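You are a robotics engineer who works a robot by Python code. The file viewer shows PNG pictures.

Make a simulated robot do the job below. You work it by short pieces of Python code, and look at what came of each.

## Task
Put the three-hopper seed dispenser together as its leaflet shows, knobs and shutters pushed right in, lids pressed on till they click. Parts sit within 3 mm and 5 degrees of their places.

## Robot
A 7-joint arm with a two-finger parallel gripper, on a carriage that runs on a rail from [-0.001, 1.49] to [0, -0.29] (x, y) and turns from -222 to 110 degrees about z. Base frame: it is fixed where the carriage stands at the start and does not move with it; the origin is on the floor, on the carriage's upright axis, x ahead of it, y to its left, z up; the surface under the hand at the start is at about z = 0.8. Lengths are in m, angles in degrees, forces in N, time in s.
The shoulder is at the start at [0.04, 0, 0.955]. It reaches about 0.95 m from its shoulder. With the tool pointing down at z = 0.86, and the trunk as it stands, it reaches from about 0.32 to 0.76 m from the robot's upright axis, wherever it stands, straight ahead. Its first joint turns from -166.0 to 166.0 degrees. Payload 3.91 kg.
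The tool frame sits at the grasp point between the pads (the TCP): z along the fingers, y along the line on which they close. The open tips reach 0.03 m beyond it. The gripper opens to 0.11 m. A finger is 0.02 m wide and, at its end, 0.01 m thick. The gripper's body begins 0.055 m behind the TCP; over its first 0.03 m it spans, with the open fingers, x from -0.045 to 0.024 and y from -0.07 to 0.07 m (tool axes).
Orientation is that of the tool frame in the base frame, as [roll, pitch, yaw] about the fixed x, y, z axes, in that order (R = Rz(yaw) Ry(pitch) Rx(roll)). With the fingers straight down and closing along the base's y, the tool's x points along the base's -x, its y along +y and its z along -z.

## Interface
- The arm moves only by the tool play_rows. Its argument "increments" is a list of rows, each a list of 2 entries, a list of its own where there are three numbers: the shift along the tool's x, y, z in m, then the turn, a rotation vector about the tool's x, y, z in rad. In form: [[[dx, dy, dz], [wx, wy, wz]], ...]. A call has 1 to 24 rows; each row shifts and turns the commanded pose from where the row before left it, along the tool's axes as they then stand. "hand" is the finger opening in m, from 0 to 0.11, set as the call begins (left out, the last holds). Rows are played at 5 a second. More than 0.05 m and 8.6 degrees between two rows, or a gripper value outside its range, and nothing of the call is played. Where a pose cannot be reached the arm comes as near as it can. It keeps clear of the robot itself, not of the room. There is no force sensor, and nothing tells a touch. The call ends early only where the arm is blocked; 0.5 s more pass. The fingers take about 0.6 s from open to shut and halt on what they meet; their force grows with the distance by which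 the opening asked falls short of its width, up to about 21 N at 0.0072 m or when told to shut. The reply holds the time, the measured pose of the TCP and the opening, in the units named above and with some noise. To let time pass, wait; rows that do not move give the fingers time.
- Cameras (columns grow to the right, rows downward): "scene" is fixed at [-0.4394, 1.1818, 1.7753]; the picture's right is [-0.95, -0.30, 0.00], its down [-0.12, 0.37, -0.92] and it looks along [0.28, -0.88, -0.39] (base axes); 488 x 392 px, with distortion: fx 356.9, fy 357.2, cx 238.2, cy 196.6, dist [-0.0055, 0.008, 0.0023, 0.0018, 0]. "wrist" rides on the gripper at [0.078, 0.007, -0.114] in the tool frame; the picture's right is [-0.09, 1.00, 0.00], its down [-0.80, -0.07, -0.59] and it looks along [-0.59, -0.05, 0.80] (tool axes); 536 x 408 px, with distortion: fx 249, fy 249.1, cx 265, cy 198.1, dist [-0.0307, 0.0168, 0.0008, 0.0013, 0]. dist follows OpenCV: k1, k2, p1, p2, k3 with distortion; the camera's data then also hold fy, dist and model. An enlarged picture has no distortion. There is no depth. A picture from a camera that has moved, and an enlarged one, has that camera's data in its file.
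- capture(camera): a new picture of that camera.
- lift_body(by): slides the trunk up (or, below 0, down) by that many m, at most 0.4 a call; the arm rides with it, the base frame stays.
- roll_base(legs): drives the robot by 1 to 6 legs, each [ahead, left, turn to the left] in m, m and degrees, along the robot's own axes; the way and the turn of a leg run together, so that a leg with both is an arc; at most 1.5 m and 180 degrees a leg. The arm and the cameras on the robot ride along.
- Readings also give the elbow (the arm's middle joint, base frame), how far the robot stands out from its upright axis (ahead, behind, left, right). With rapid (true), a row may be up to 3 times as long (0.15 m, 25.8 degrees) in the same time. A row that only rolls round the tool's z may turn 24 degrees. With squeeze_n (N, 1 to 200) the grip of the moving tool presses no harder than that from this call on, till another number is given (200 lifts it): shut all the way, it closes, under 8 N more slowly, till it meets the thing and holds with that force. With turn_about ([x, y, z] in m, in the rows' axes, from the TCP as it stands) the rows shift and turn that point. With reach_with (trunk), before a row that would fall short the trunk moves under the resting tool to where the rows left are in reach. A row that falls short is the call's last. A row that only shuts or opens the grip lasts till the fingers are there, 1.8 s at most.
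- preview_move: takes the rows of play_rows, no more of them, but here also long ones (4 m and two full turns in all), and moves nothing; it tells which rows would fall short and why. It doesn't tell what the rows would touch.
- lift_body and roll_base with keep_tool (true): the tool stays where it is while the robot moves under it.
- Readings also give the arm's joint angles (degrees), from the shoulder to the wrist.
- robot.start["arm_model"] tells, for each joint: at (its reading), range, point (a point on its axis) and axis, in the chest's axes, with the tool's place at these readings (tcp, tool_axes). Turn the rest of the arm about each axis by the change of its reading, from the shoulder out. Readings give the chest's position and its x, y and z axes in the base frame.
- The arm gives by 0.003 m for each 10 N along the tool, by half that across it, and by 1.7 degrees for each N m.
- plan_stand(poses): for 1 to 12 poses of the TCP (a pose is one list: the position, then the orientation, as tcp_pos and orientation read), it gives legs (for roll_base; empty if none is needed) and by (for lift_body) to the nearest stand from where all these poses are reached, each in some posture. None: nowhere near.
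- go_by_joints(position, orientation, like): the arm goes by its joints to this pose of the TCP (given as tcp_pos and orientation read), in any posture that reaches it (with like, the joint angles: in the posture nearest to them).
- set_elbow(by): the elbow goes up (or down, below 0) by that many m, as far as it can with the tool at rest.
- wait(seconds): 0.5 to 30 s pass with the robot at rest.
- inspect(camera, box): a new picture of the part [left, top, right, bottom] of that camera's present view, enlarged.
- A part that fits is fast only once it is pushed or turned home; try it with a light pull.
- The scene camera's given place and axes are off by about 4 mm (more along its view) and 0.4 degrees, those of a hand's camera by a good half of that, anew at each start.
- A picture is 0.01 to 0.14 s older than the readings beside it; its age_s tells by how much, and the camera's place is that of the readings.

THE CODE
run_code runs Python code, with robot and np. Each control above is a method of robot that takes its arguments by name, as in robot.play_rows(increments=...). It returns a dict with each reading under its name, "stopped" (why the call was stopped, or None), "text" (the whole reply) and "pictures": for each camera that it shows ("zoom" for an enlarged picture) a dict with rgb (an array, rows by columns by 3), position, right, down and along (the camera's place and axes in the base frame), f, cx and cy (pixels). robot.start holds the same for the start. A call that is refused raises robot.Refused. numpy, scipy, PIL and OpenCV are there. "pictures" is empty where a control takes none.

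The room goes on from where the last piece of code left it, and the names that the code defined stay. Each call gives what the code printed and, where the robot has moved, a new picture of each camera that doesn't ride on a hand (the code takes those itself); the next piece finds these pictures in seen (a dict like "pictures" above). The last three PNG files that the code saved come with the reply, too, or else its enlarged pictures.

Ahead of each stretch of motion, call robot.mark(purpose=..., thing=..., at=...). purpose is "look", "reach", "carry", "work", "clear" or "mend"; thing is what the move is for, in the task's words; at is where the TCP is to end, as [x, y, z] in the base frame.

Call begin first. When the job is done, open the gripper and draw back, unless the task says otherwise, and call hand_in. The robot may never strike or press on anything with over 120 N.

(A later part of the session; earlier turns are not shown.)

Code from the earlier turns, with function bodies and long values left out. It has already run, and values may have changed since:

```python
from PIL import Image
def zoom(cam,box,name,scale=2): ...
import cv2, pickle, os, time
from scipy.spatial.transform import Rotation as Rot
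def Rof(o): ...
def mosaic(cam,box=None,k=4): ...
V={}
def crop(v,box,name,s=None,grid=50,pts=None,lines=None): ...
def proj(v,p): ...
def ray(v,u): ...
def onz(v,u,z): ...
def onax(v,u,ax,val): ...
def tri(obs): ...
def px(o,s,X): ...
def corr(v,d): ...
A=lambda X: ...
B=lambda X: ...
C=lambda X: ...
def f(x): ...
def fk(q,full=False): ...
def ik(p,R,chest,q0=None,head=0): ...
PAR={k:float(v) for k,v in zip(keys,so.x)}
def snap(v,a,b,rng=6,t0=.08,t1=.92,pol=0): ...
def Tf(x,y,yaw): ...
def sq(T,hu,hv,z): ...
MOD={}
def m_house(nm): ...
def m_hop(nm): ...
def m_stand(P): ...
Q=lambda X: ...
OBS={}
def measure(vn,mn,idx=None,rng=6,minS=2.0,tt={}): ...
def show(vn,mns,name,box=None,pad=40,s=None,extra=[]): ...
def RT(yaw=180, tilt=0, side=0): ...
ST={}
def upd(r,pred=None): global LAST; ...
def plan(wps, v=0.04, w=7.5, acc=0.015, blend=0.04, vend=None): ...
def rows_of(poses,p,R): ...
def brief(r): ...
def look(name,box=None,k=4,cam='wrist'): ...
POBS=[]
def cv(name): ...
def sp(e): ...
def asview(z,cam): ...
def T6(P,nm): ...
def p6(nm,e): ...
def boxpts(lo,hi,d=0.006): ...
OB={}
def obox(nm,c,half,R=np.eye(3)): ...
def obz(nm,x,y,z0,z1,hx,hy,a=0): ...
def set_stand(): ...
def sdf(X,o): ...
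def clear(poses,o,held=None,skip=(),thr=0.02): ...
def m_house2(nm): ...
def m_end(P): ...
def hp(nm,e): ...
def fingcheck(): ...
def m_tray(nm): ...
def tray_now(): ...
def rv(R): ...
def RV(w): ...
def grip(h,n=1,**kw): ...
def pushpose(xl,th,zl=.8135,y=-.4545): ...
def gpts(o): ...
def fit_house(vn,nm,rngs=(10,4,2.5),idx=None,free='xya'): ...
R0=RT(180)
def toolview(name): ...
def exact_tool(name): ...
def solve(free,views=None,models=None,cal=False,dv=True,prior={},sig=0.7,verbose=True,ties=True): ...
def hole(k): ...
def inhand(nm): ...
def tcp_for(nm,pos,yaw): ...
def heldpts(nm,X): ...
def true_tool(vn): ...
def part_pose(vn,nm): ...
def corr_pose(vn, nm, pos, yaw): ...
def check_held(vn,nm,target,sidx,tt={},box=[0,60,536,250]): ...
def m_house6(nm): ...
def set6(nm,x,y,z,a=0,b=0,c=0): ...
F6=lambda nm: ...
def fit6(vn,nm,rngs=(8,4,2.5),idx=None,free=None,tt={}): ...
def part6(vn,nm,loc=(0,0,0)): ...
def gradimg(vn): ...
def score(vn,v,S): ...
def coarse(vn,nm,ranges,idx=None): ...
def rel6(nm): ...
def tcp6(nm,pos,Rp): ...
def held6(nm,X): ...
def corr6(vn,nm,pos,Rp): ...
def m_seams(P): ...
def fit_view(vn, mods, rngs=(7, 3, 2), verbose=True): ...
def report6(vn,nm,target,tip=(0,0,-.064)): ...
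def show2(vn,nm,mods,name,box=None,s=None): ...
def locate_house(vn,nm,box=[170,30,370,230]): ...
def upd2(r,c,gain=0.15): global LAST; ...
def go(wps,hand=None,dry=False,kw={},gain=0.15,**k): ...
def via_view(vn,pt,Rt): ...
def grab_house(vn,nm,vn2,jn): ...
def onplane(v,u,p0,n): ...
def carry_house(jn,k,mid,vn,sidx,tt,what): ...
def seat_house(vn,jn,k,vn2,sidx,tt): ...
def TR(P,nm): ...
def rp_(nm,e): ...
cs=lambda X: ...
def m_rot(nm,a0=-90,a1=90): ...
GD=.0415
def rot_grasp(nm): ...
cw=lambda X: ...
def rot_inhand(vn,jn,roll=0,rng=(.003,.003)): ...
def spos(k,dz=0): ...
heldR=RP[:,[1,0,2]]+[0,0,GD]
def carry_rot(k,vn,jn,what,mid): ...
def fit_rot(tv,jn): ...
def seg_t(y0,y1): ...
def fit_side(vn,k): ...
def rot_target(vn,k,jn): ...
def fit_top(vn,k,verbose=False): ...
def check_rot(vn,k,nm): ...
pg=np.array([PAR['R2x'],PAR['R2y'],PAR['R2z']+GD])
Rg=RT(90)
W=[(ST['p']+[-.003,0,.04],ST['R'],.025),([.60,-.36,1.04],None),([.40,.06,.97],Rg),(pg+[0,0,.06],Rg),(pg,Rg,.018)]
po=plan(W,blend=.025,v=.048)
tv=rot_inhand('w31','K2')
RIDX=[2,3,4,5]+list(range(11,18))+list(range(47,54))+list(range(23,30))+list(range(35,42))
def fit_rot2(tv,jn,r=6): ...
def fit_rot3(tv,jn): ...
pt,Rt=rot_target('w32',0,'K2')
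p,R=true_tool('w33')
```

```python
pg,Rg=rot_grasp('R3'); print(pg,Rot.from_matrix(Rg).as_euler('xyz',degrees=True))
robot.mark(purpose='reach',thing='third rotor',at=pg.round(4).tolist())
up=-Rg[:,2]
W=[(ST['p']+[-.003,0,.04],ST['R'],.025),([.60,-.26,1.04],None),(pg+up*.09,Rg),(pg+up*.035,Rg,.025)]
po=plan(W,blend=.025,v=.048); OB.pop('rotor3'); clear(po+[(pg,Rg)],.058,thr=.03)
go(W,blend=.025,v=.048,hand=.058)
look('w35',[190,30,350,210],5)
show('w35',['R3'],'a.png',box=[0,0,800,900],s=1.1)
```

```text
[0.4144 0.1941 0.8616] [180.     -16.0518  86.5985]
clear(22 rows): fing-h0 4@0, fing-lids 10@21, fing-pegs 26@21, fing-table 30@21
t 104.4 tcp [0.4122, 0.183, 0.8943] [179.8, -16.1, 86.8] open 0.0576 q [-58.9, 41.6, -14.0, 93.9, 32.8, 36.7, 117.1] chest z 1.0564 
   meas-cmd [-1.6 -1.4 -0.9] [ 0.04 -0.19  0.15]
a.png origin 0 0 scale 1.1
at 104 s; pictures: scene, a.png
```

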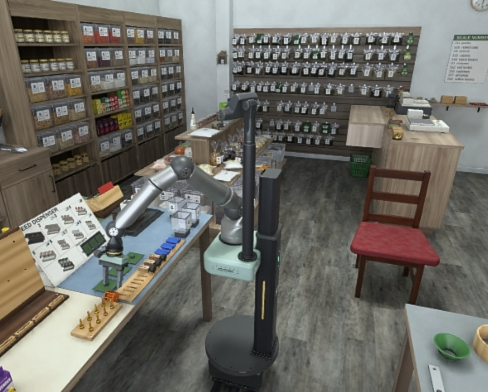

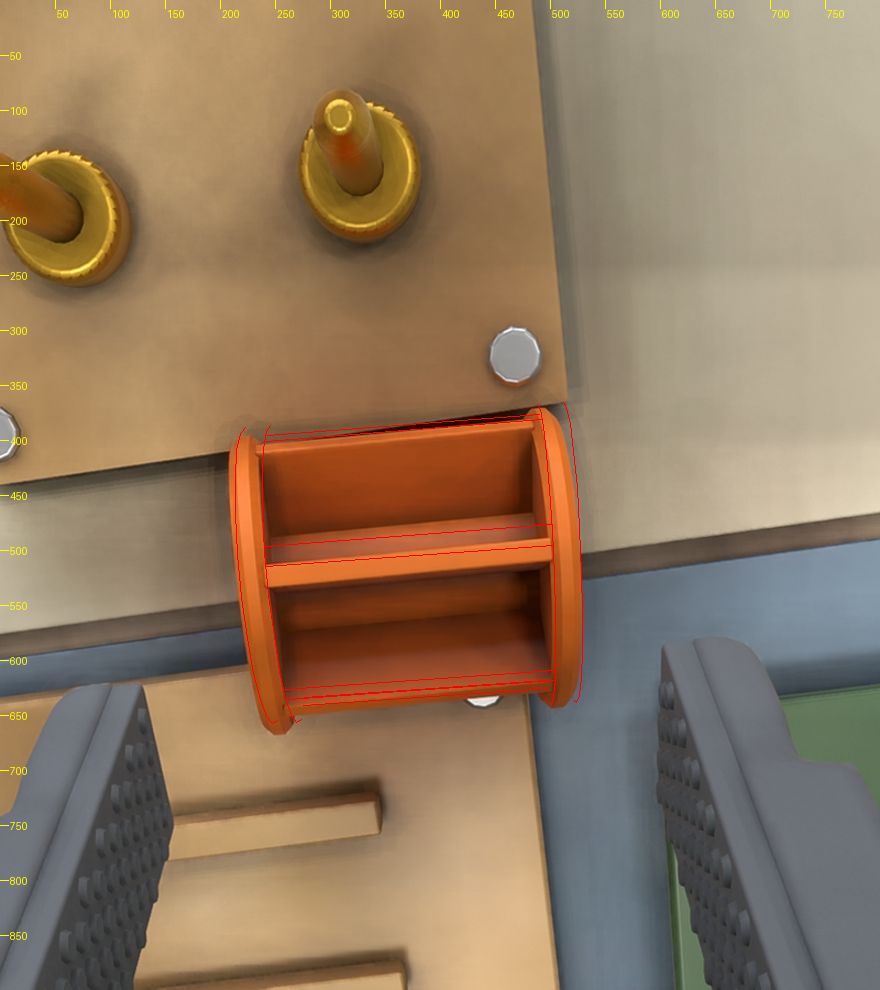

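```python
cw=lambda X:np.array(px((0,0),1.1,X))
for X,e in [((266,566),'-rL+rd,rv,30,rt'),((550,540),'rL-rd,rv,30,rt'),((268,587),'-rL+rd,rv,30,-rt'),((552,561),'rL-rd,rv,30,-rt'),((258,452),'-rL+rd,rv,90,-rt'),((534,427),'rL-rd,rv,90,-rt'),((287,708),'-rL+rd,rv,-30,rt'),((554,685),'rL-rd,rv,-30,rt')]:
    POBS.append(('w35','R3',rp_('R3',e),cw(X)))
PAR.update(R3z=.8212,R3x_r=-19,R3y=.2045)
rp=solve(['R3x','R3y','R3z','R3x_r','R3z_r'],views=['w35'],models=['R3'],dv=False,ties=False,prior={'R3z':(.8212,.001)}); print(rp)
show('w35',['R3'],'a.png',box=[170,340,570,700],s=2.2)
```

```text
R3x=0.4148(0.0001) R3y=0.2051(0.0002) R3z=0.8215(0.0006) R3x_r=-21.34(0.69) R3z_r=-2.59(0.17)
w35/R3.pt n8 0.6 [4, 5, 6, 7]
{('w35', 'R3.pt'): {0: [-0.8, 0.2], 1: [0.0, 0.6], 2: [-0.7, -0.7], 3: [-0.6, 0.0], 4: [4.1, 0.7], 5: [4.2, -0.2], 6: [0.6, -6.3], 7: [0.4, -5.8]}}
a.png origin 170 340 scale 2.2
at 104 s; pictures: a.png
```

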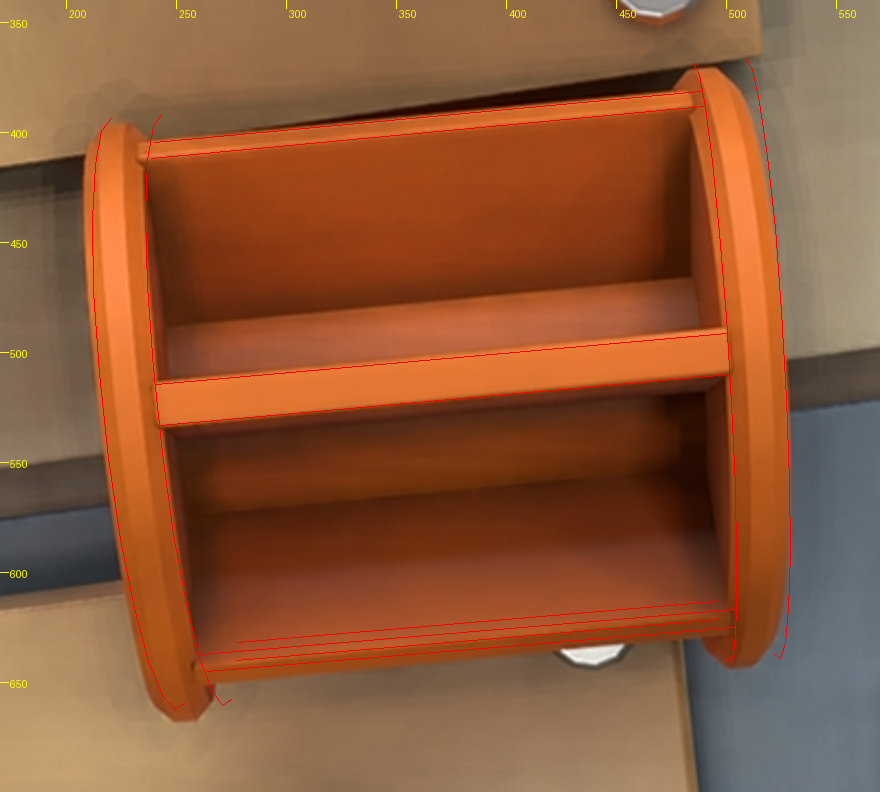

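```python
PAR.update(R3y=.2045,R3x_r=-19.5,R3z_r=-3.3,R3x=.4146)
pg,Rg=rot_grasp('R3'); pt,Rt=via_view('w35',pg,Rg); up=-Rg[:,2]
W=[(pt+up*.02,Rt),(pt,Rt)]; clear(plan(W),.058)
go(W,v=.018,blend=.01)
grip(0.039,squeeze_n=6)
look('w36',[190,70,350,230],5); tv=rot_inhand('w36','K3'); fit_rot3(tv,'K3'); show(tv,['K3'],'a.png',box=[120,200,620,650],s=1.6)
```

```text
clear(4 rows): fing-lids 9@3
t 105.6 tcp [0.4125, 0.192, 0.8605] [179.9, -19.4, 86.5] open 0.0576 q [-55.3, 44.7, -9.2, 94.6, 37.5, 30.6, 112.0] chest z 1.0564 
   meas-cmd [-2.6  0.1  0.6] [-0.08 -0.29  0.11]
t 106.9 tcp [0.4125, 0.192, 0.8605] [179.9, -19.4, 86.5] open 0.0453 q [-55.3, 44.7, -9.2, 94.6, 37.5, 30.5, 112.0] chest z 1.0564 
K3x=-0.0002(0.0001) K3y=0.0004(0.0000) K3z=-0.0403(0.0001) K3x_r=-1.36(0.38)
w36t/K3 n20 0.9 [4, 7, 17, 47, 53]
a.png origin 120 200 scale 1.6
at 107 s; pictures: scene, a.png
```

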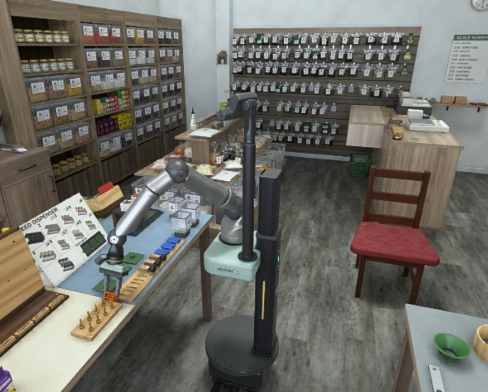

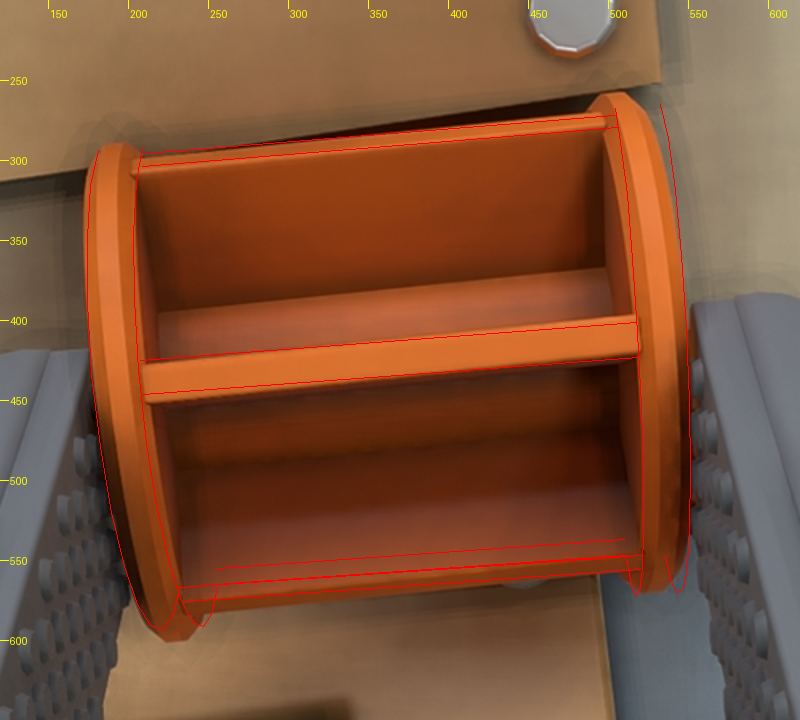

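```python
Rt=RT(90+PAR['yaw']); pt=spos(1,.030)
robot.mark(purpose='carry',thing='third rotor',at=pt.round(4).tolist())
W=[(ST['p']+[0,-.012,.07],ST['R'],.02),([.58,-.17,1.06],None),(pt+[0,0,.075],Rt),(pt+[0,0,.038],Rt,.02)]
po=plan(W); clear(po,.045,heldR,thr=.025); go(W,kw=dict(squeeze_n=10))
look('w37',[170,0,370,240],4); toolview('w37'); PAR.update(K3x=.0004); fit_rot3('w37t','K3'); fit_side('w37',1); pt,Rt=rot_target('w37',1,'K3')
show2('w37','K3',['Sp','shelf'],'a.png',box=[80,150,720,800],s=1.5)
```

```text
clear(23 rows): held-table 2@0, held-h1 6@22, fing-lids 10@0, held-lids 12@1, held-pegs 12@0
t 111.9 tcp [0.6854, -0.3498, 1.0433] [179.9, -0.2, 90.2] open 0.0448 q [-8.7, 45.9, -26.8, 61.2, 19.5, 76.9, 74.3] chest z 1.0543 
   meas-cmd [-0.4  0.   1.1] [ 0.2  -0.1   0.12]
K3x=-0.0001(0.0001) K3y=0.0004(0.0000) K3z=-0.0402(0.0002) K3x_r=-1.32(0.48)
w37t/K3 n19 0.6 [2, 5, 7, 53]
Spx=0.6853(0.0001) Spy=-0.3503(0.0001) Spa=0.12(0.19)
w37/Sp n6 0.3 ; w37/seams n2 0.8 ; w37/stand n3 0.3 
DV [ 0.4 -0.6  0.3  0.2  0.4 -0.3]
rotor off [ 0.9 -0.3 28.1] tool [ 0.03 -0.09  0.01]
a.png origin 80 150 scale 1.5
at 112 s; pictures: scene, a.png
```

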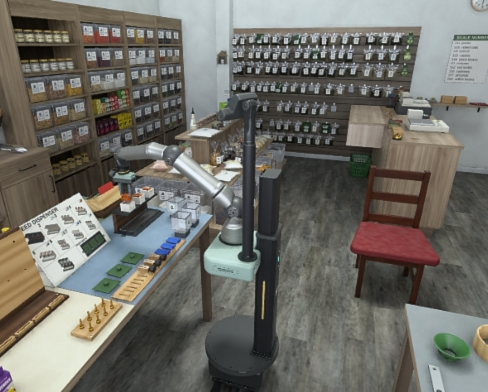

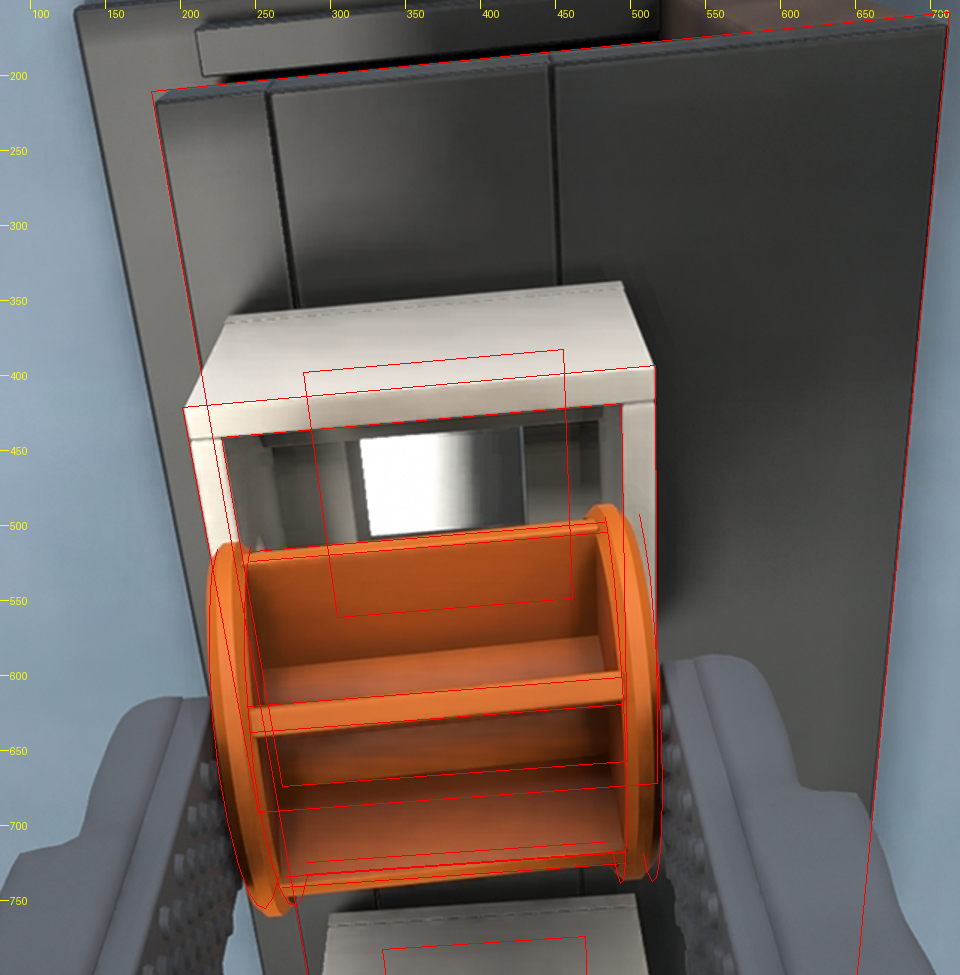

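```python
cw=lambda X:np.array(px((80,150),1.5,X))
for X,e in [((250,709),'-rL+rd,rv,30,rt'),((621,672),'rL-rd,rv,30,rt'),((252,739),'-rL+rd,rv,30,-rt'),((623,701),'rL-rd,rv,30,-rt'),((243,566),'-rL+rd,rv,90,-rt'),((599,531),'rL-rd,rv,90,-rt'),((282,889),'-rL+rd,rv,-30,rt'),((622,853),'rL-rd,rv,-30,rt')]:
    POBS.append(('w37t','K3',rp_('K3',e),cw(X)))
OBS.pop(('w37t','K3'))
rp=solve(['K3x','K3y','K3z','K3x_r','K3y_r','K3z_r'],views=['w37t'],models=['K3'],dv=False,ties=False); print(rp)
show('w37t',['K3'],'a.png',box=[180,450,560,790],s=2.5)
```

```text
K3x=0.0001(0.0002) K3y=-0.0005(0.0002) K3z=-0.0402(0.0005) K3x_r=-0.91(0.80) K3y_r=3.33(0.69) K3z_r=89.74(0.43)
w37t/K3.pt n8 0.5 [6, 7]
{('w37t', 'K3.pt'): {0: [-0.5, 1.5], 1: [0.1, 1.7], 2: [0.1, -1.3], 3: [0.2, -0.3], 4: [0.1, 0.4], 5: [-0.2, 0.2], 6: [-2.2, -3.9], 7: [2.0, -2.5]}}
a.png origin 180 450 scale 2.5
at 112 s; pictures: a.png
```

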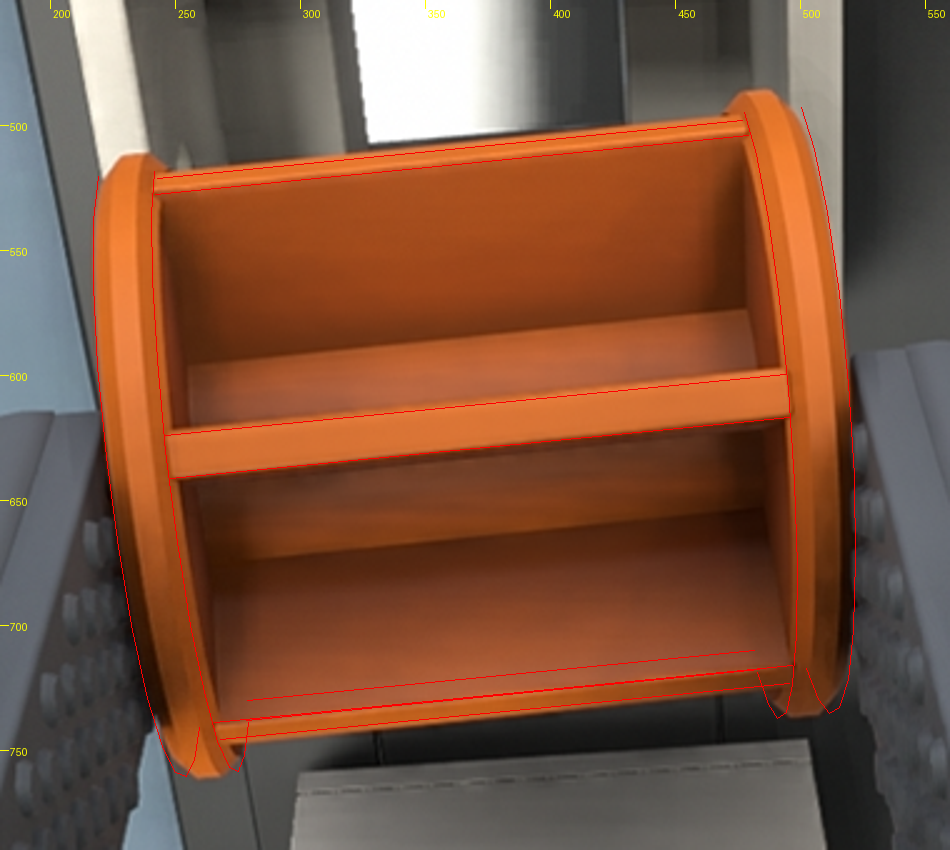

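```python
t=R0.T@np.array([PAR['K3x'],PAR['K3y'],PAR['K3z']]); Rr=R0.T@Rof([0,2.8,90]); Rw=Rof([0,0,PAR['Spa']])@Rr.T
pw=spos(1,-.0135+.0035)-Rw@t; print(pw-spos(1),Rot.from_matrix(Rw).as_euler('xyz',degrees=True))
pt,Rt=via_view('w37',pw,Rw)
go([(pt+[0,0,.033],Rt),(pt,Rt)],v=.011,acc=.006,blend=.002,gain=0)
look('w38',[190,50,350,230],4); fit_top('w38',1); rot_target('w38',1,'K3'); toolview('w38'); show2('w38','K3',['Sp'],'a.png',box=[50,150,520,650],s=1.8)
```

```text
[-0.0014  0.0001  0.0301] [177.2      0.      90.1216]
t 113.4 tcp [0.6833, -0.3505, 1.0036] [177.3, 0.0, 90.2] open 0.0448 q [-10.3, 46.0, -27.9, 68.0, 21.7, 68.3, 72.3] chest z 1.0556 
   meas-cmd [-0.6 -1.2 -0.6] [-0.    0.02  0.11]
rotor off [ 0.6 -0.7 -9. ] tool [ 0.02 -2.5   0.12]
a.png origin 50 150 scale 1.8
at 113 s; pictures: scene, a.png
```

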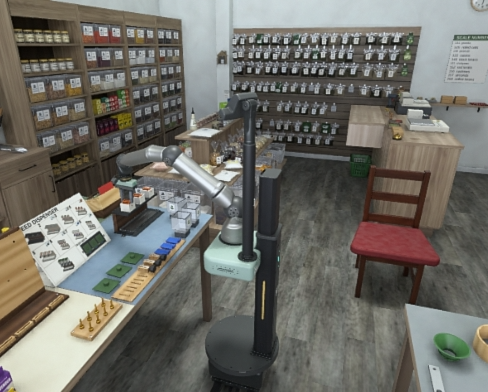

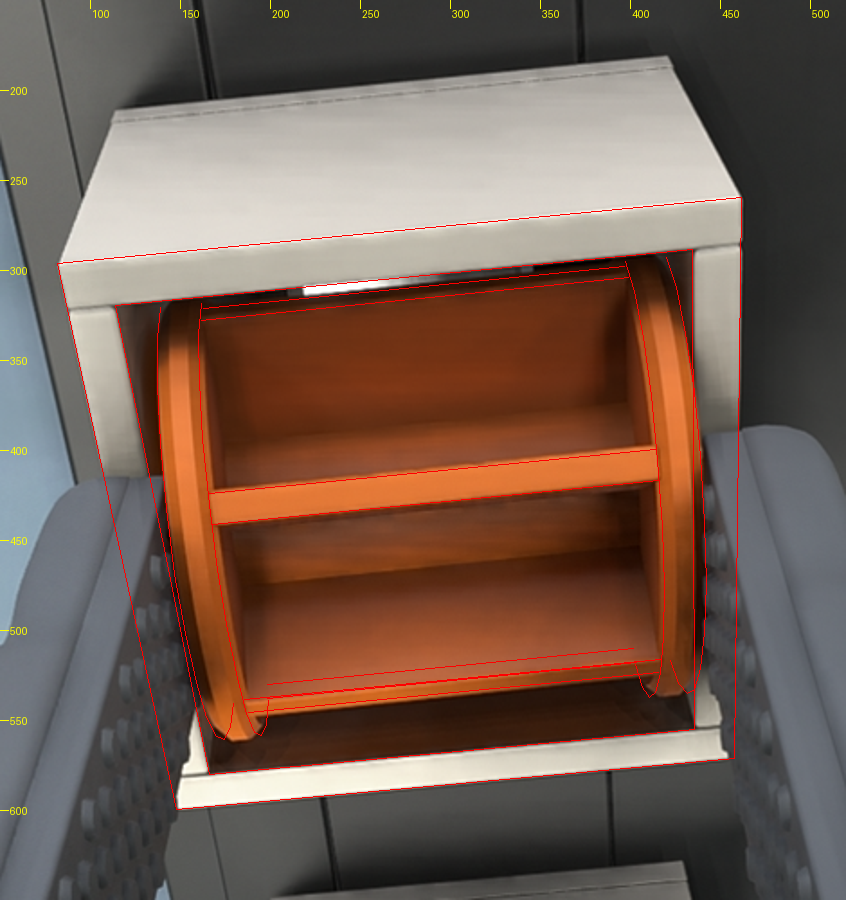

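```python
robot.mark(purpose='clear',thing='third rotor',at=(ST['p']+[0,0,.04]).round(4).tolist())
grip(0.056,squeeze_n=7)
check_rot('w39',1,'Qp')
crop(V['w26'],[190,640,620,940],'b.png',2.8,20)
```

```text
t 114.3 tcp [0.6833, -0.3505, 1.0036] [177.6, -0.1, 90.1] open 0.0557 q [-10.3, 46.1, -27.9, 67.9, 21.7, 68.5, 72.3] chest z 1.0555 
rotor [-1.2  0.   0. ] roll 1.0
a.png origin 60 200 scale 1.6
at 114 s; pictures: scene, a.png, b.png
```

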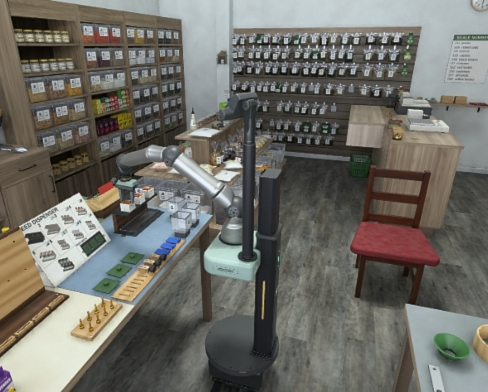

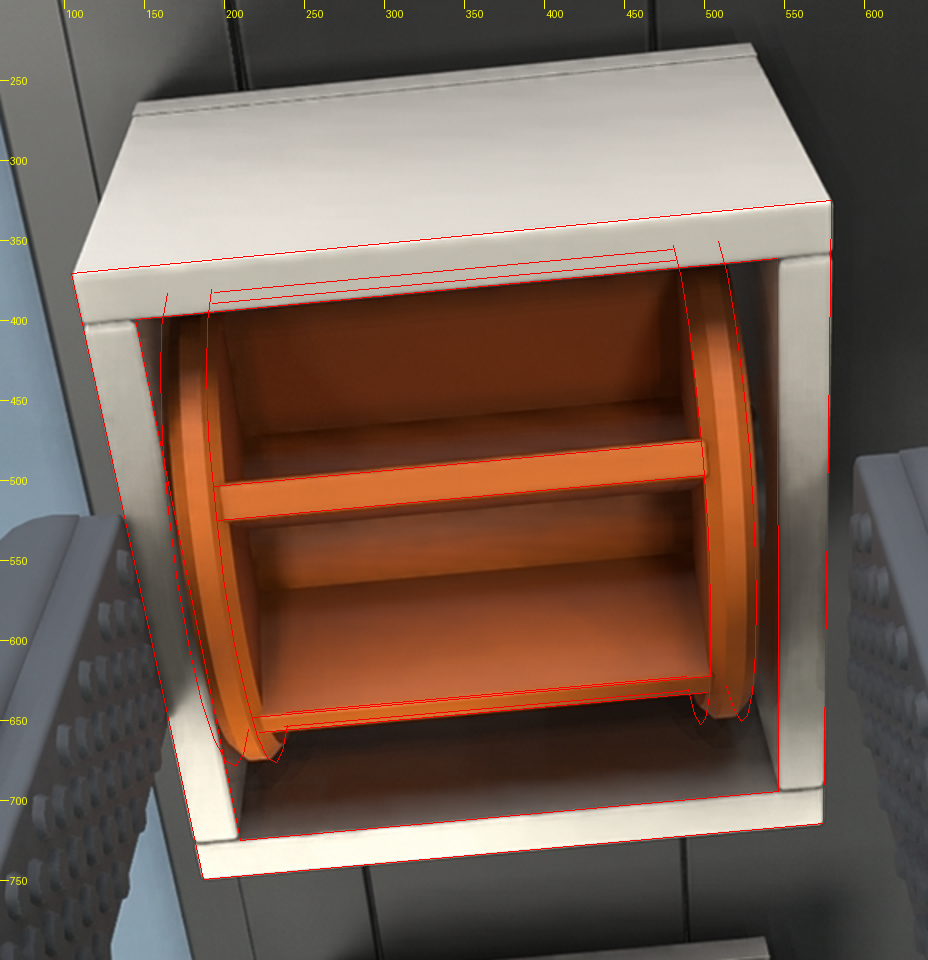

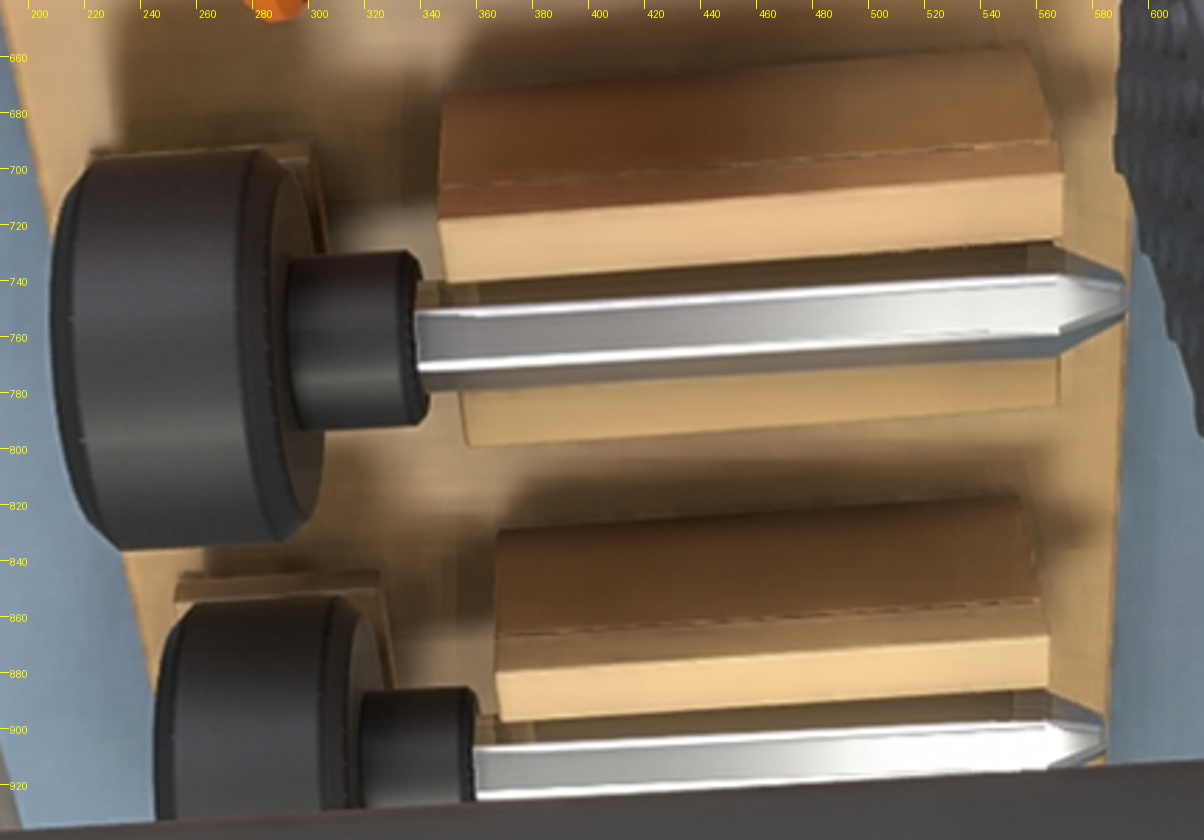

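```python
PAR.update(nS=.053,nT=.060,nr=.0048,nh=.012,nhr=.007,nH=.020,nHr=.017,nc=.002)
for nm,y in(('N1',-.123),('N2',-.068),('N3',-.013)): set6(nm,.366,y,.831)
c26=lambda X:np.array(px((190,640),2.8,X)); c0=lambda X:np.array(px((810,0),3,X))
for X,e in [((420,366),'0,nr,0'),((1058,328),'nS,nr,0'),((417,316),'0,nr,60'),((1058,279),'nS,nr,60'),((1127,296),'nT,0,0')]: POBS.append(('w26','N3',rp_('N3',e),c26(X)))
for X,e in [((476,801),'0,nr,0'),((475,747),'0,nr,60'),((1047,725),'nS,nr,60'),((1105,735),'nT,0,0')]: POBS.append(('w26','N2',rp_('N2',e),c26(X)))
for nm,L_ in dict(N3=[(1003,297),(1018,772),(1019,818)],N2=[(610,340),(655,808),(661,853)],N1=[(222,380),(297,843),(306,886)]).items():
    for X,e in zip(L_,['0,nr,0','nS,nr,0','nT,0,0']): POBS.append(('w0',nm,rp_(nm,e),c0(X)))
def m_knob(nm,vn):
    C=cv(vn)['P']
    def g(P):
        T=TR(P,nm); S=[]
        for a in(-60,0,60): S.append((T(0,P['nr'],a),T(P['nS'],P['nr'],a)))  #0-2
        o=T(0,0,0); d=C-o; ez=T(0,1,0)-o; ey=T(0,1,90)-o; ang=np.degrees(np.arctan2(d@ey,d@ez)); D=np.hypot(d@ey,d@ez)
        for u0,u1,r in[(-P['nh'],-.001,P['nhr']),(-P['nh']-P['nH']+P['nc'],-P['nh']-P['nc'],P['nHr'])]:
            for sg in(-1,1): a=ang+sg*np.degrees(np.arccos(r/D)); S.append((T(u0,r,a),T(u1,r,a)))   #3-6
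        aa=ang+np.arange(-75,76,25)
        for u,r in[(-P['nh']-P['nH']+P['nc'],P['nHr']),(-P['nh']-P['nc'],P['nHr']),(-P['nh']-P['nH'],P['nHr']-P['nc']),(-P['nh'],P['nHr']-P['nc'])]:
            S+=[(T(u,r,a),T(u,r,b)) for a,b in zip(aa[:-1],aa[1:])]   #7-30
        for a in(-60,0,60): S.append((T(P['nS'],P['nr'],a),T(P['nT'],.0017,a))) #31-33
        return S
    return g
NF=[nm+c for nm in('N1','N2','N3') for c in('x','y','z','z_r')]
solve(NF+['nS','nT','nr'],models=['N1','N2','N3'],dv=False,ties=False,prior={'N1z':(.831,.0005)},verbose=.3)
ms=[]
for vn,nms in(('w0',('N1','N2','N3')),('w26',('N3',))):
    for nm in nms: MOD[nm+vn]=m_knob(nm,vn); ms.append((vn,nm+vn))
for g in(6,3):
    for vn,m in ms: measure(vn,m,[3,4,5,6]+list(range(19,31)) if vn=='w0' else [3,4,5,6]+list(range(7,19)),rng=g,minS=1)
    solve(NF+['nS','nT','nr','nh','nhr','nH','nHr'],models=['N1','N2','N3']+[m for _,m in ms],dv=False,ties=False,prior={'N1z':(.831,.0005)},verbose=g==3)
show('w0',['N1w0','N2w0','N3w0'],'a.png',box=[810,0,1210,310],s=2.5); show('w26',['N3w26'],'b.png',box=[190,670,620,860],s=2.6)
for th in(0,20,28):
  for dz in(.1,.19):
    R=RT(180,th); print(th,dz,[ik(np.array([.344,y,.831])-R[:,2]*.022,R,np.array([0,-.293,.956+dz])) for y in(-.123,-.013)])
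```

```text
N1x=0.3654(0.0002) N1y=-0.1130(0.0004) N1z=0.8310(0.0005) N1z_r=-0.02(0.50) N2x=0.3658(0.0002) N2y=-0.0629(0.0004) N2z=0.8295(0.0004) N2z_r=-0.24(0.38) N3x=0.3658(0.0001) N3y=-0.0126(0.0003) N3z=0.8294(0.0004) N3z_r=-0.61(0.26) nS=0.0535(0.0002) nT=0.0597(0.0002) nr=0.0041(0.0002)
N1x=0.3630(0.0001) N1y=-0.1128(0.0001) N1z=0.8315(0.0005) N1z_r=0.15(0.21) N2x=0.3658(0.0001) N2y=-0.0631(0.0001) N2z=0.8293(0.0003) N2z_r=-0.09(0.19) N3x=0.3657(0.0001) N3y=-0.0130(0.0001) N3z=0.8285(0.0001) N3z_r=-0.33(0.16) nS=0.0537(0.0002) nT=0.0598(0.0002) nr=0.0041(0.0002) nh=0.0109(0.0001) nhr=0.0075(0.0001) nH=0.0198(0.0001) nHr=0.0169(0.0001)
w0/N1w0 n16 0.6 ; w0/N2w0 n15 0.3 ; w0/N3w0 n10 0.3 ; w26/N3w26 n16 0.9 [12]; w26/N3.pt n5 0.7 ; w26/N2.pt n4 0.5 [6]; w0/N3.pt n3 0.9 ; w0/N2.pt n3 0.6 ; w0/N1.pt n3 3.2 [15, 16, 17]
a.png origin 810 0 scale 2.5
b.png origin 190 670 scale 2.6
0 0.1 [(array([-31.2,  24.8,  -2.2, 135.9,   2.8,  19.3,  26.6]), 0.0), (array([-44.5,  30.1,  -2.1, 124.2,   2.5,  25.7,  40.4]), 0.0)]
0 0.19 [(array([-31.6,  40.2,  -2.6, 134. ,  15.7,   6.1,  14. ]), 0.0), (array([-46.7,  43.3,  -4.6, 122.5,  12.6,  14.7,  31.2]), 0.0)]
20 0.1 [(array([-46.3,  23.1, -10. , 147. ,  55. , -10. , -18.1]), 0.0), (array([-79.3,  32. , -31.8, 133.8,   2.6,   6. ,  50.8]), 0.0)]
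20 0.19 [(array([-38.5,  41.4,  -1.6, 144.1,  27.8, -24. ,  10.1]), 0.0), (array([-61.8,  43.6, -11.6, 131.4,  52.3, -10.3,   1.4]), 0.0)]
28 0.1 [(array([ 27.6,  81.2,  81.5, 147. ,  65.2, -92.8, -58.8]), 18.3), (array([-45.3,  29.3,  10.5, 136.8, -96.8,  27.5, 146.9]), 0.0)]
28 0.19 [(array([-42. ,  44.2,  -1.2, 146.8,  29.8, -36.5,  13.2]), 0.0), (array([-60. ,  44.8,  -5.4, 133.6,  54.6, -23.9,   1.7]), 0.0)]
at 114 s; pictures: a.png, b.png
```

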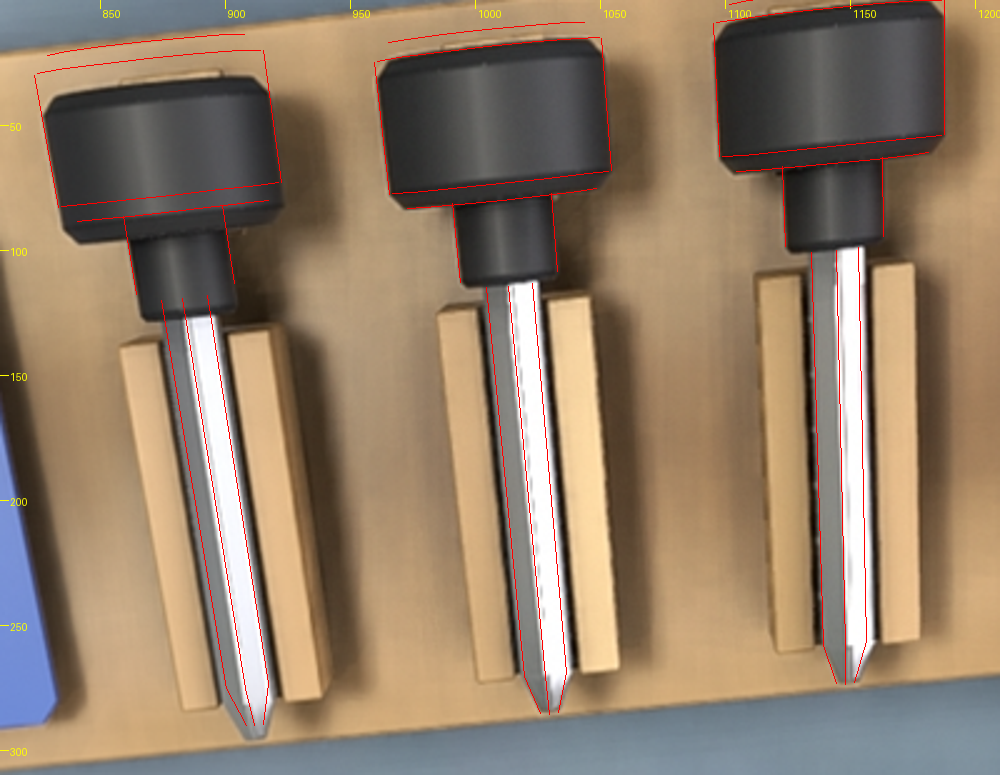

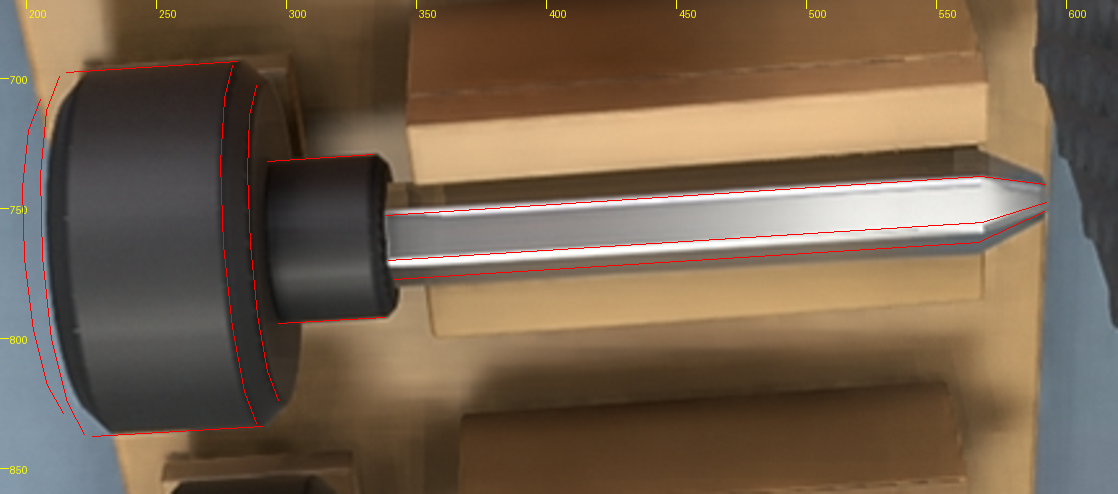

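```python
PAR.update(nH=.018,nr=.0045,N1x=.3657,N1z=.829,N2z=.829,N3z=.829,N1z_r=0,N2z_r=0,N3z_r=0)
PAR.update(R3y=.2045)
ims=[]
for nm in('R1','R2','R3'):
    v=cv('s25'); T=TR(PAR,nm); c=proj(v,T(-PAR['rL'],0,0)); box=[c[0]-14,c[1]-14,c[0]+14,c[1]+14]; row=[]
    for off in(None,0,30):
        L=None if off is None else [(T(-PAR['rL'],.0055,a+off),T(-PAR['rL'],.0055,a+60+off)) for a in range(0,360,60)]
        crop(v,box,'t.png',11,0,lines=L); row.append(np.array(Image.open('t.png').resize((308,308))))
    ims.append(np.hstack(row))
Image.fromarray(np.vstack(ims)).save('a.png'); os.remove('t.png')
z=zoom('scene',[120,180,156,209],'b.png',2.4)
```

```text
at 114 s; pictures: a.png, b.png
```

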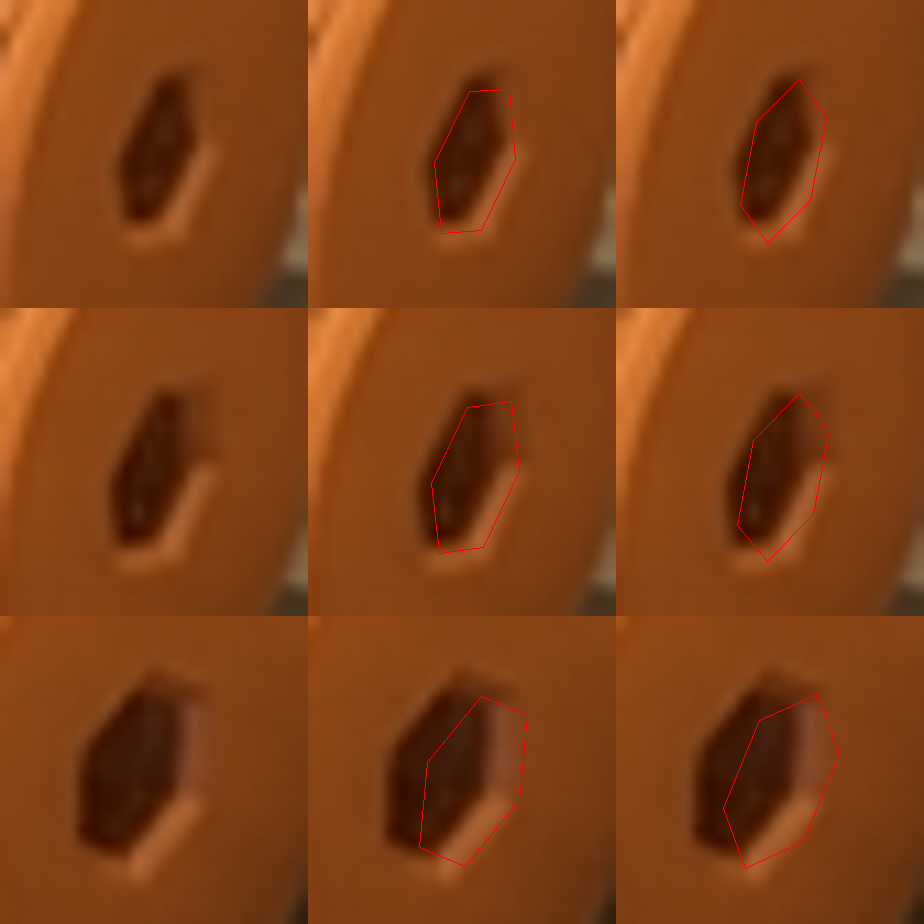

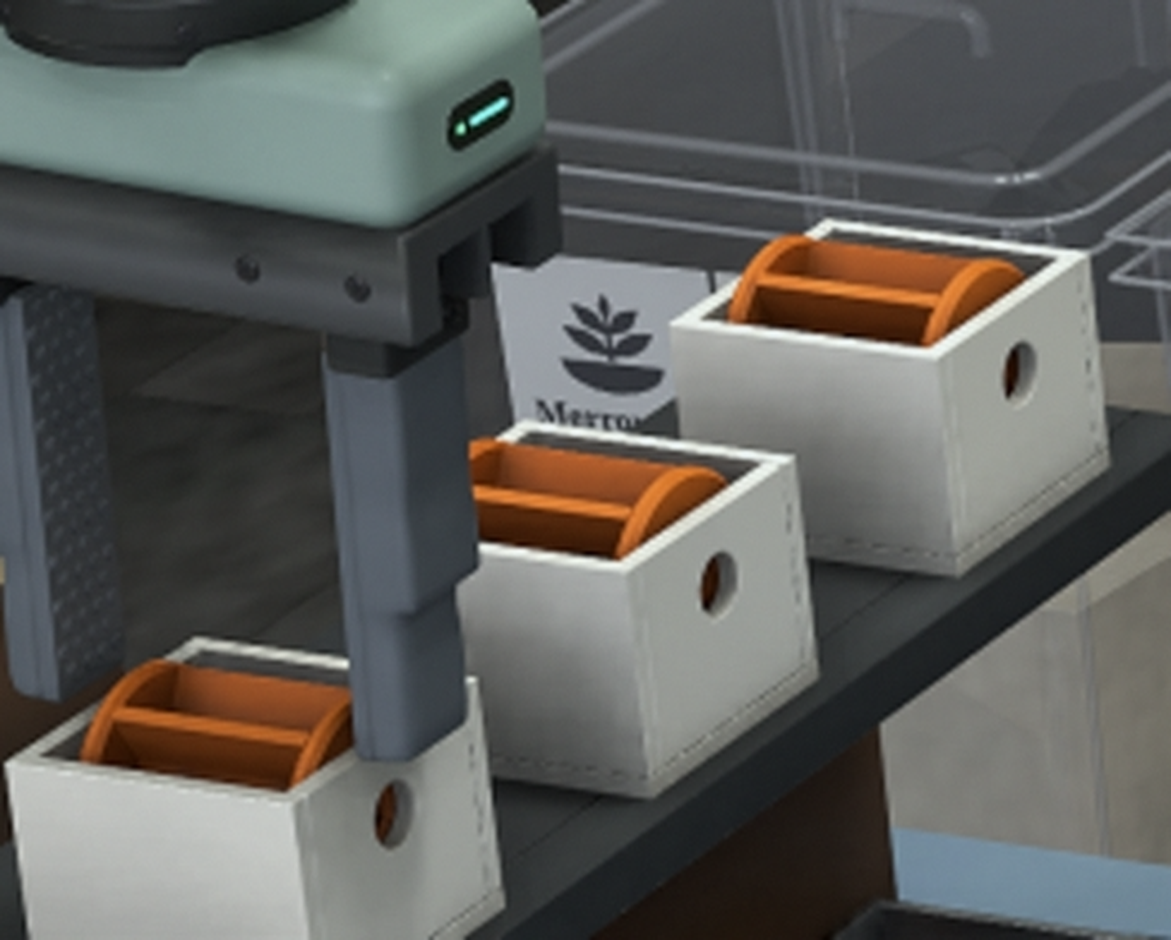

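```python
for k in(-1,0,1): c=spos(k); obz('h%d'%k,c[0],c[1],.93,.982,.028,.028)
OB.pop('knobs')
for nm in('N1','N2','N3'): obz(nm,.3457,PAR[nm+'y'],.81,.846,.009,.017); obz(nm+'s',.39,PAR[nm+'y'],.81,.834,.036,.012)
KD=.020; KX=-.020
def knob_grasp(nm): return np.array([PAR[nm+'x']+KX,PAR[nm+'y'],PAR[nm+'z']+KD])
pg=knob_grasp('N3'); robot.mark(purpose='reach',thing='first knob',at=pg.round(4).tolist())
W=[(ST['p']+[-.003,0,.04],ST['R'],.025),([.58,-.25,1.035],None),(pg+[0,0,.085],RT(180)),(pg+[0,0,.04],RT(180),.025)]
po=plan(W,blend=.025,v=.045); clear(po+[(pg,RT(180))],.041)
go(W,blend=.025,v=.045,hand=.056 if False else None)
look('w40',[130,40,400,240],4)
for nm in('N2','N3'): MOD[nm+'w40']=m_knob(nm,'w40')
show('w40',['N2w40','N3w40'],'a.png',box=[0,0,1080,800],s=1.1)
```

```text
clear(19 rows): fing-h1 -6@0, fing-N2 -2@18, fing-N3 3@18, fing-N2s 8@18, fing-N3s 8@18, fing-table 19@18
t 118.4 tcp [0.3461, -0.0139, 0.8883] [-179.8, 0.0, -180.0] open 0.0559 q [-45.2, 25.3, -2.8, 123.7, 2.1, 31.1, 40.7] chest z 1.0555 
   meas-cmd [ 0.4 -0.9 -0.7] [-0.2  0.   0. ]
a.png origin 0 0 scale 1.1
at 118 s; pictures: scene, a.png
```

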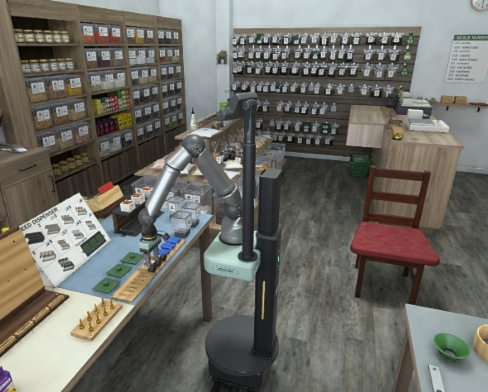

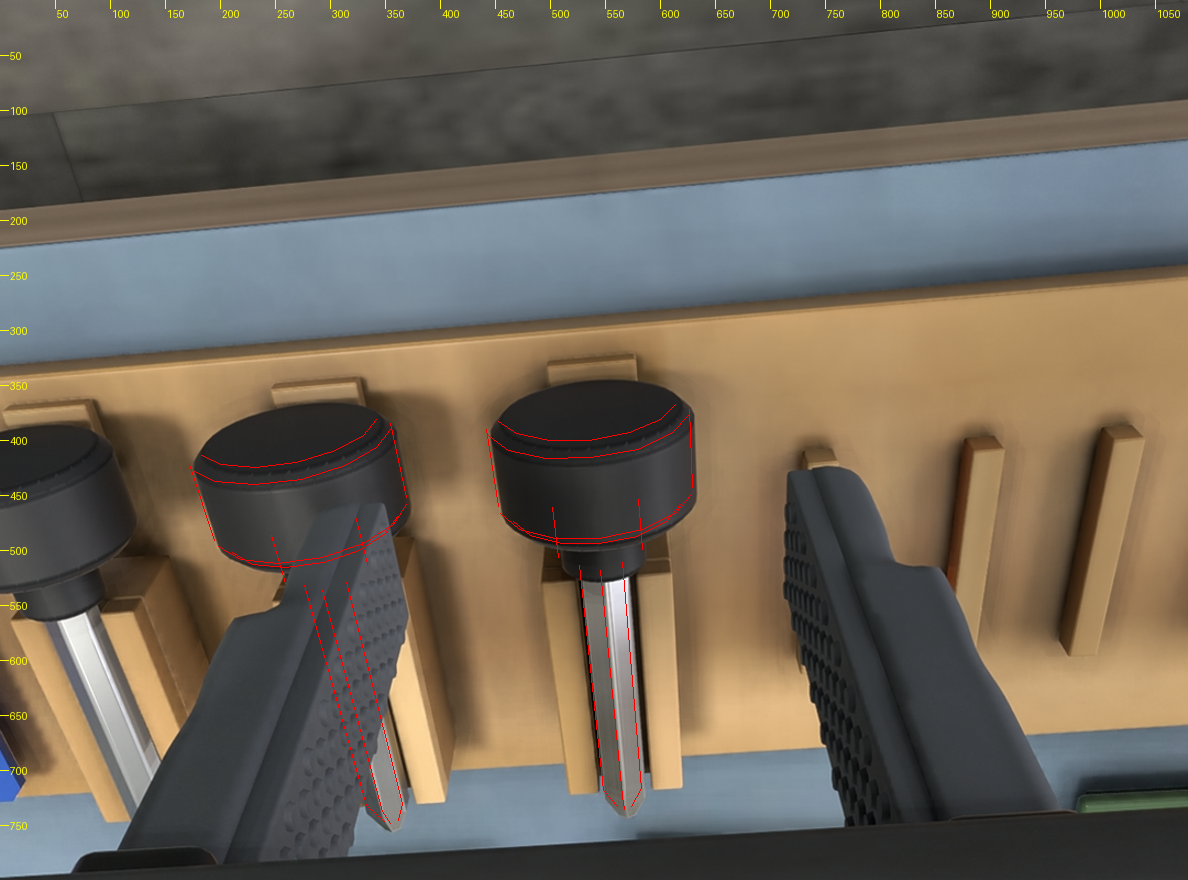

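```python
KIDX=[3,4,5,6]+list(range(7,25))
def fit_knob(vn,nm,free,idx=None,rngs=(7,3,2),prior={},tt={}):
    MOD[nm+vn]=m_knob(nm,vn)
    for g in rngs:
        measure(vn,nm+vn,idx or [0,2,3,4,5,6]+list(range(13,25)),rng=g,minS=.8,tt={0:(.15,.95),2:(.15,.95),3:(.75,1.05),4:(.75,1.05),**tt}); rp=solve([nm+c for c in free],views=[vn],models=[nm+vn],dv=False,ties=False,verbose=g==rngs[-1],prior=prior)
    return rp
PAR.update(M1x=PAR['N3x'],M1y=PAR['N3y'],M1z=PAR['N3z'],M1x_r=0,M1y_r=0,M1z_r=0)
fit_knob('w40','M1',['x','y','z','z_r'],prior={'M1z':(.829,.0007)})
show('w40',['M1w40'],'b.png',box=[400,320,700,770],s=2)
def grab_knob(vn,nm,vn2,jn):
    pt,Rt=via_view(vn,knob_grasp(nm),RT(180+PAR[nm+'z_r']*.5))
    go([(pt+[0,0,.03],Rt,.006),(pt,Rt)],v=.014,acc=.006,blend=.004,hand=.041,gain=0)
    grip(0.028,squeeze_n=6)
    look(vn2,[190,70,350,240],5); tv=toolview(vn2); set6(jn,-KX,0.0003,-KD)
    fit_knob(tv,jn,['x','y','z','z_r'],tt={0:(.15,.5),2:(.15,.5)},rngs=(12,4,2)); show(tv,[jn+tv],'a.png',box=[120,200,620,850],s=1.5)
grab_knob('w40','M1','w41','L1')
```

```text
M1x=0.3666(0.0002) M1y=-0.0125(0.0001) M1z=0.8300(0.0004) M1z_r=-0.41(0.10)
w40/M1w40 n18 0.3 [2]
b.png origin 400 320 scale 2
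t 119.8 tcp [0.3453, -0.0131, 0.8523] [179.9, -0.1, -179.9] open 0.041 q [-44.5, 30.3, -2.0, 124.1, 2.9, 25.6, 39.9] chest z 1.0555 
   meas-cmd [-0.7 -0.8  2. ] [-0.06  0.01  0.26]
t 120.8 tcp [0.3458, -0.0129, 0.8524] [179.9, -0.1, -179.9] open 0.0337 q [-44.4, 30.4, -2.0, 124.0, 2.9, 25.6, 39.9] chest z 1.0555 
L1x=0.0194(0.0002) L1y=0.0005(0.0000) L1z=-0.0193(0.0003) L1z_r=-0.25(0.10)
w41t/L1w41t n18 0.3 [0]
a.png origin 120 200 scale 1.5
at 121 s; pictures: scene, b.png, a.png
```

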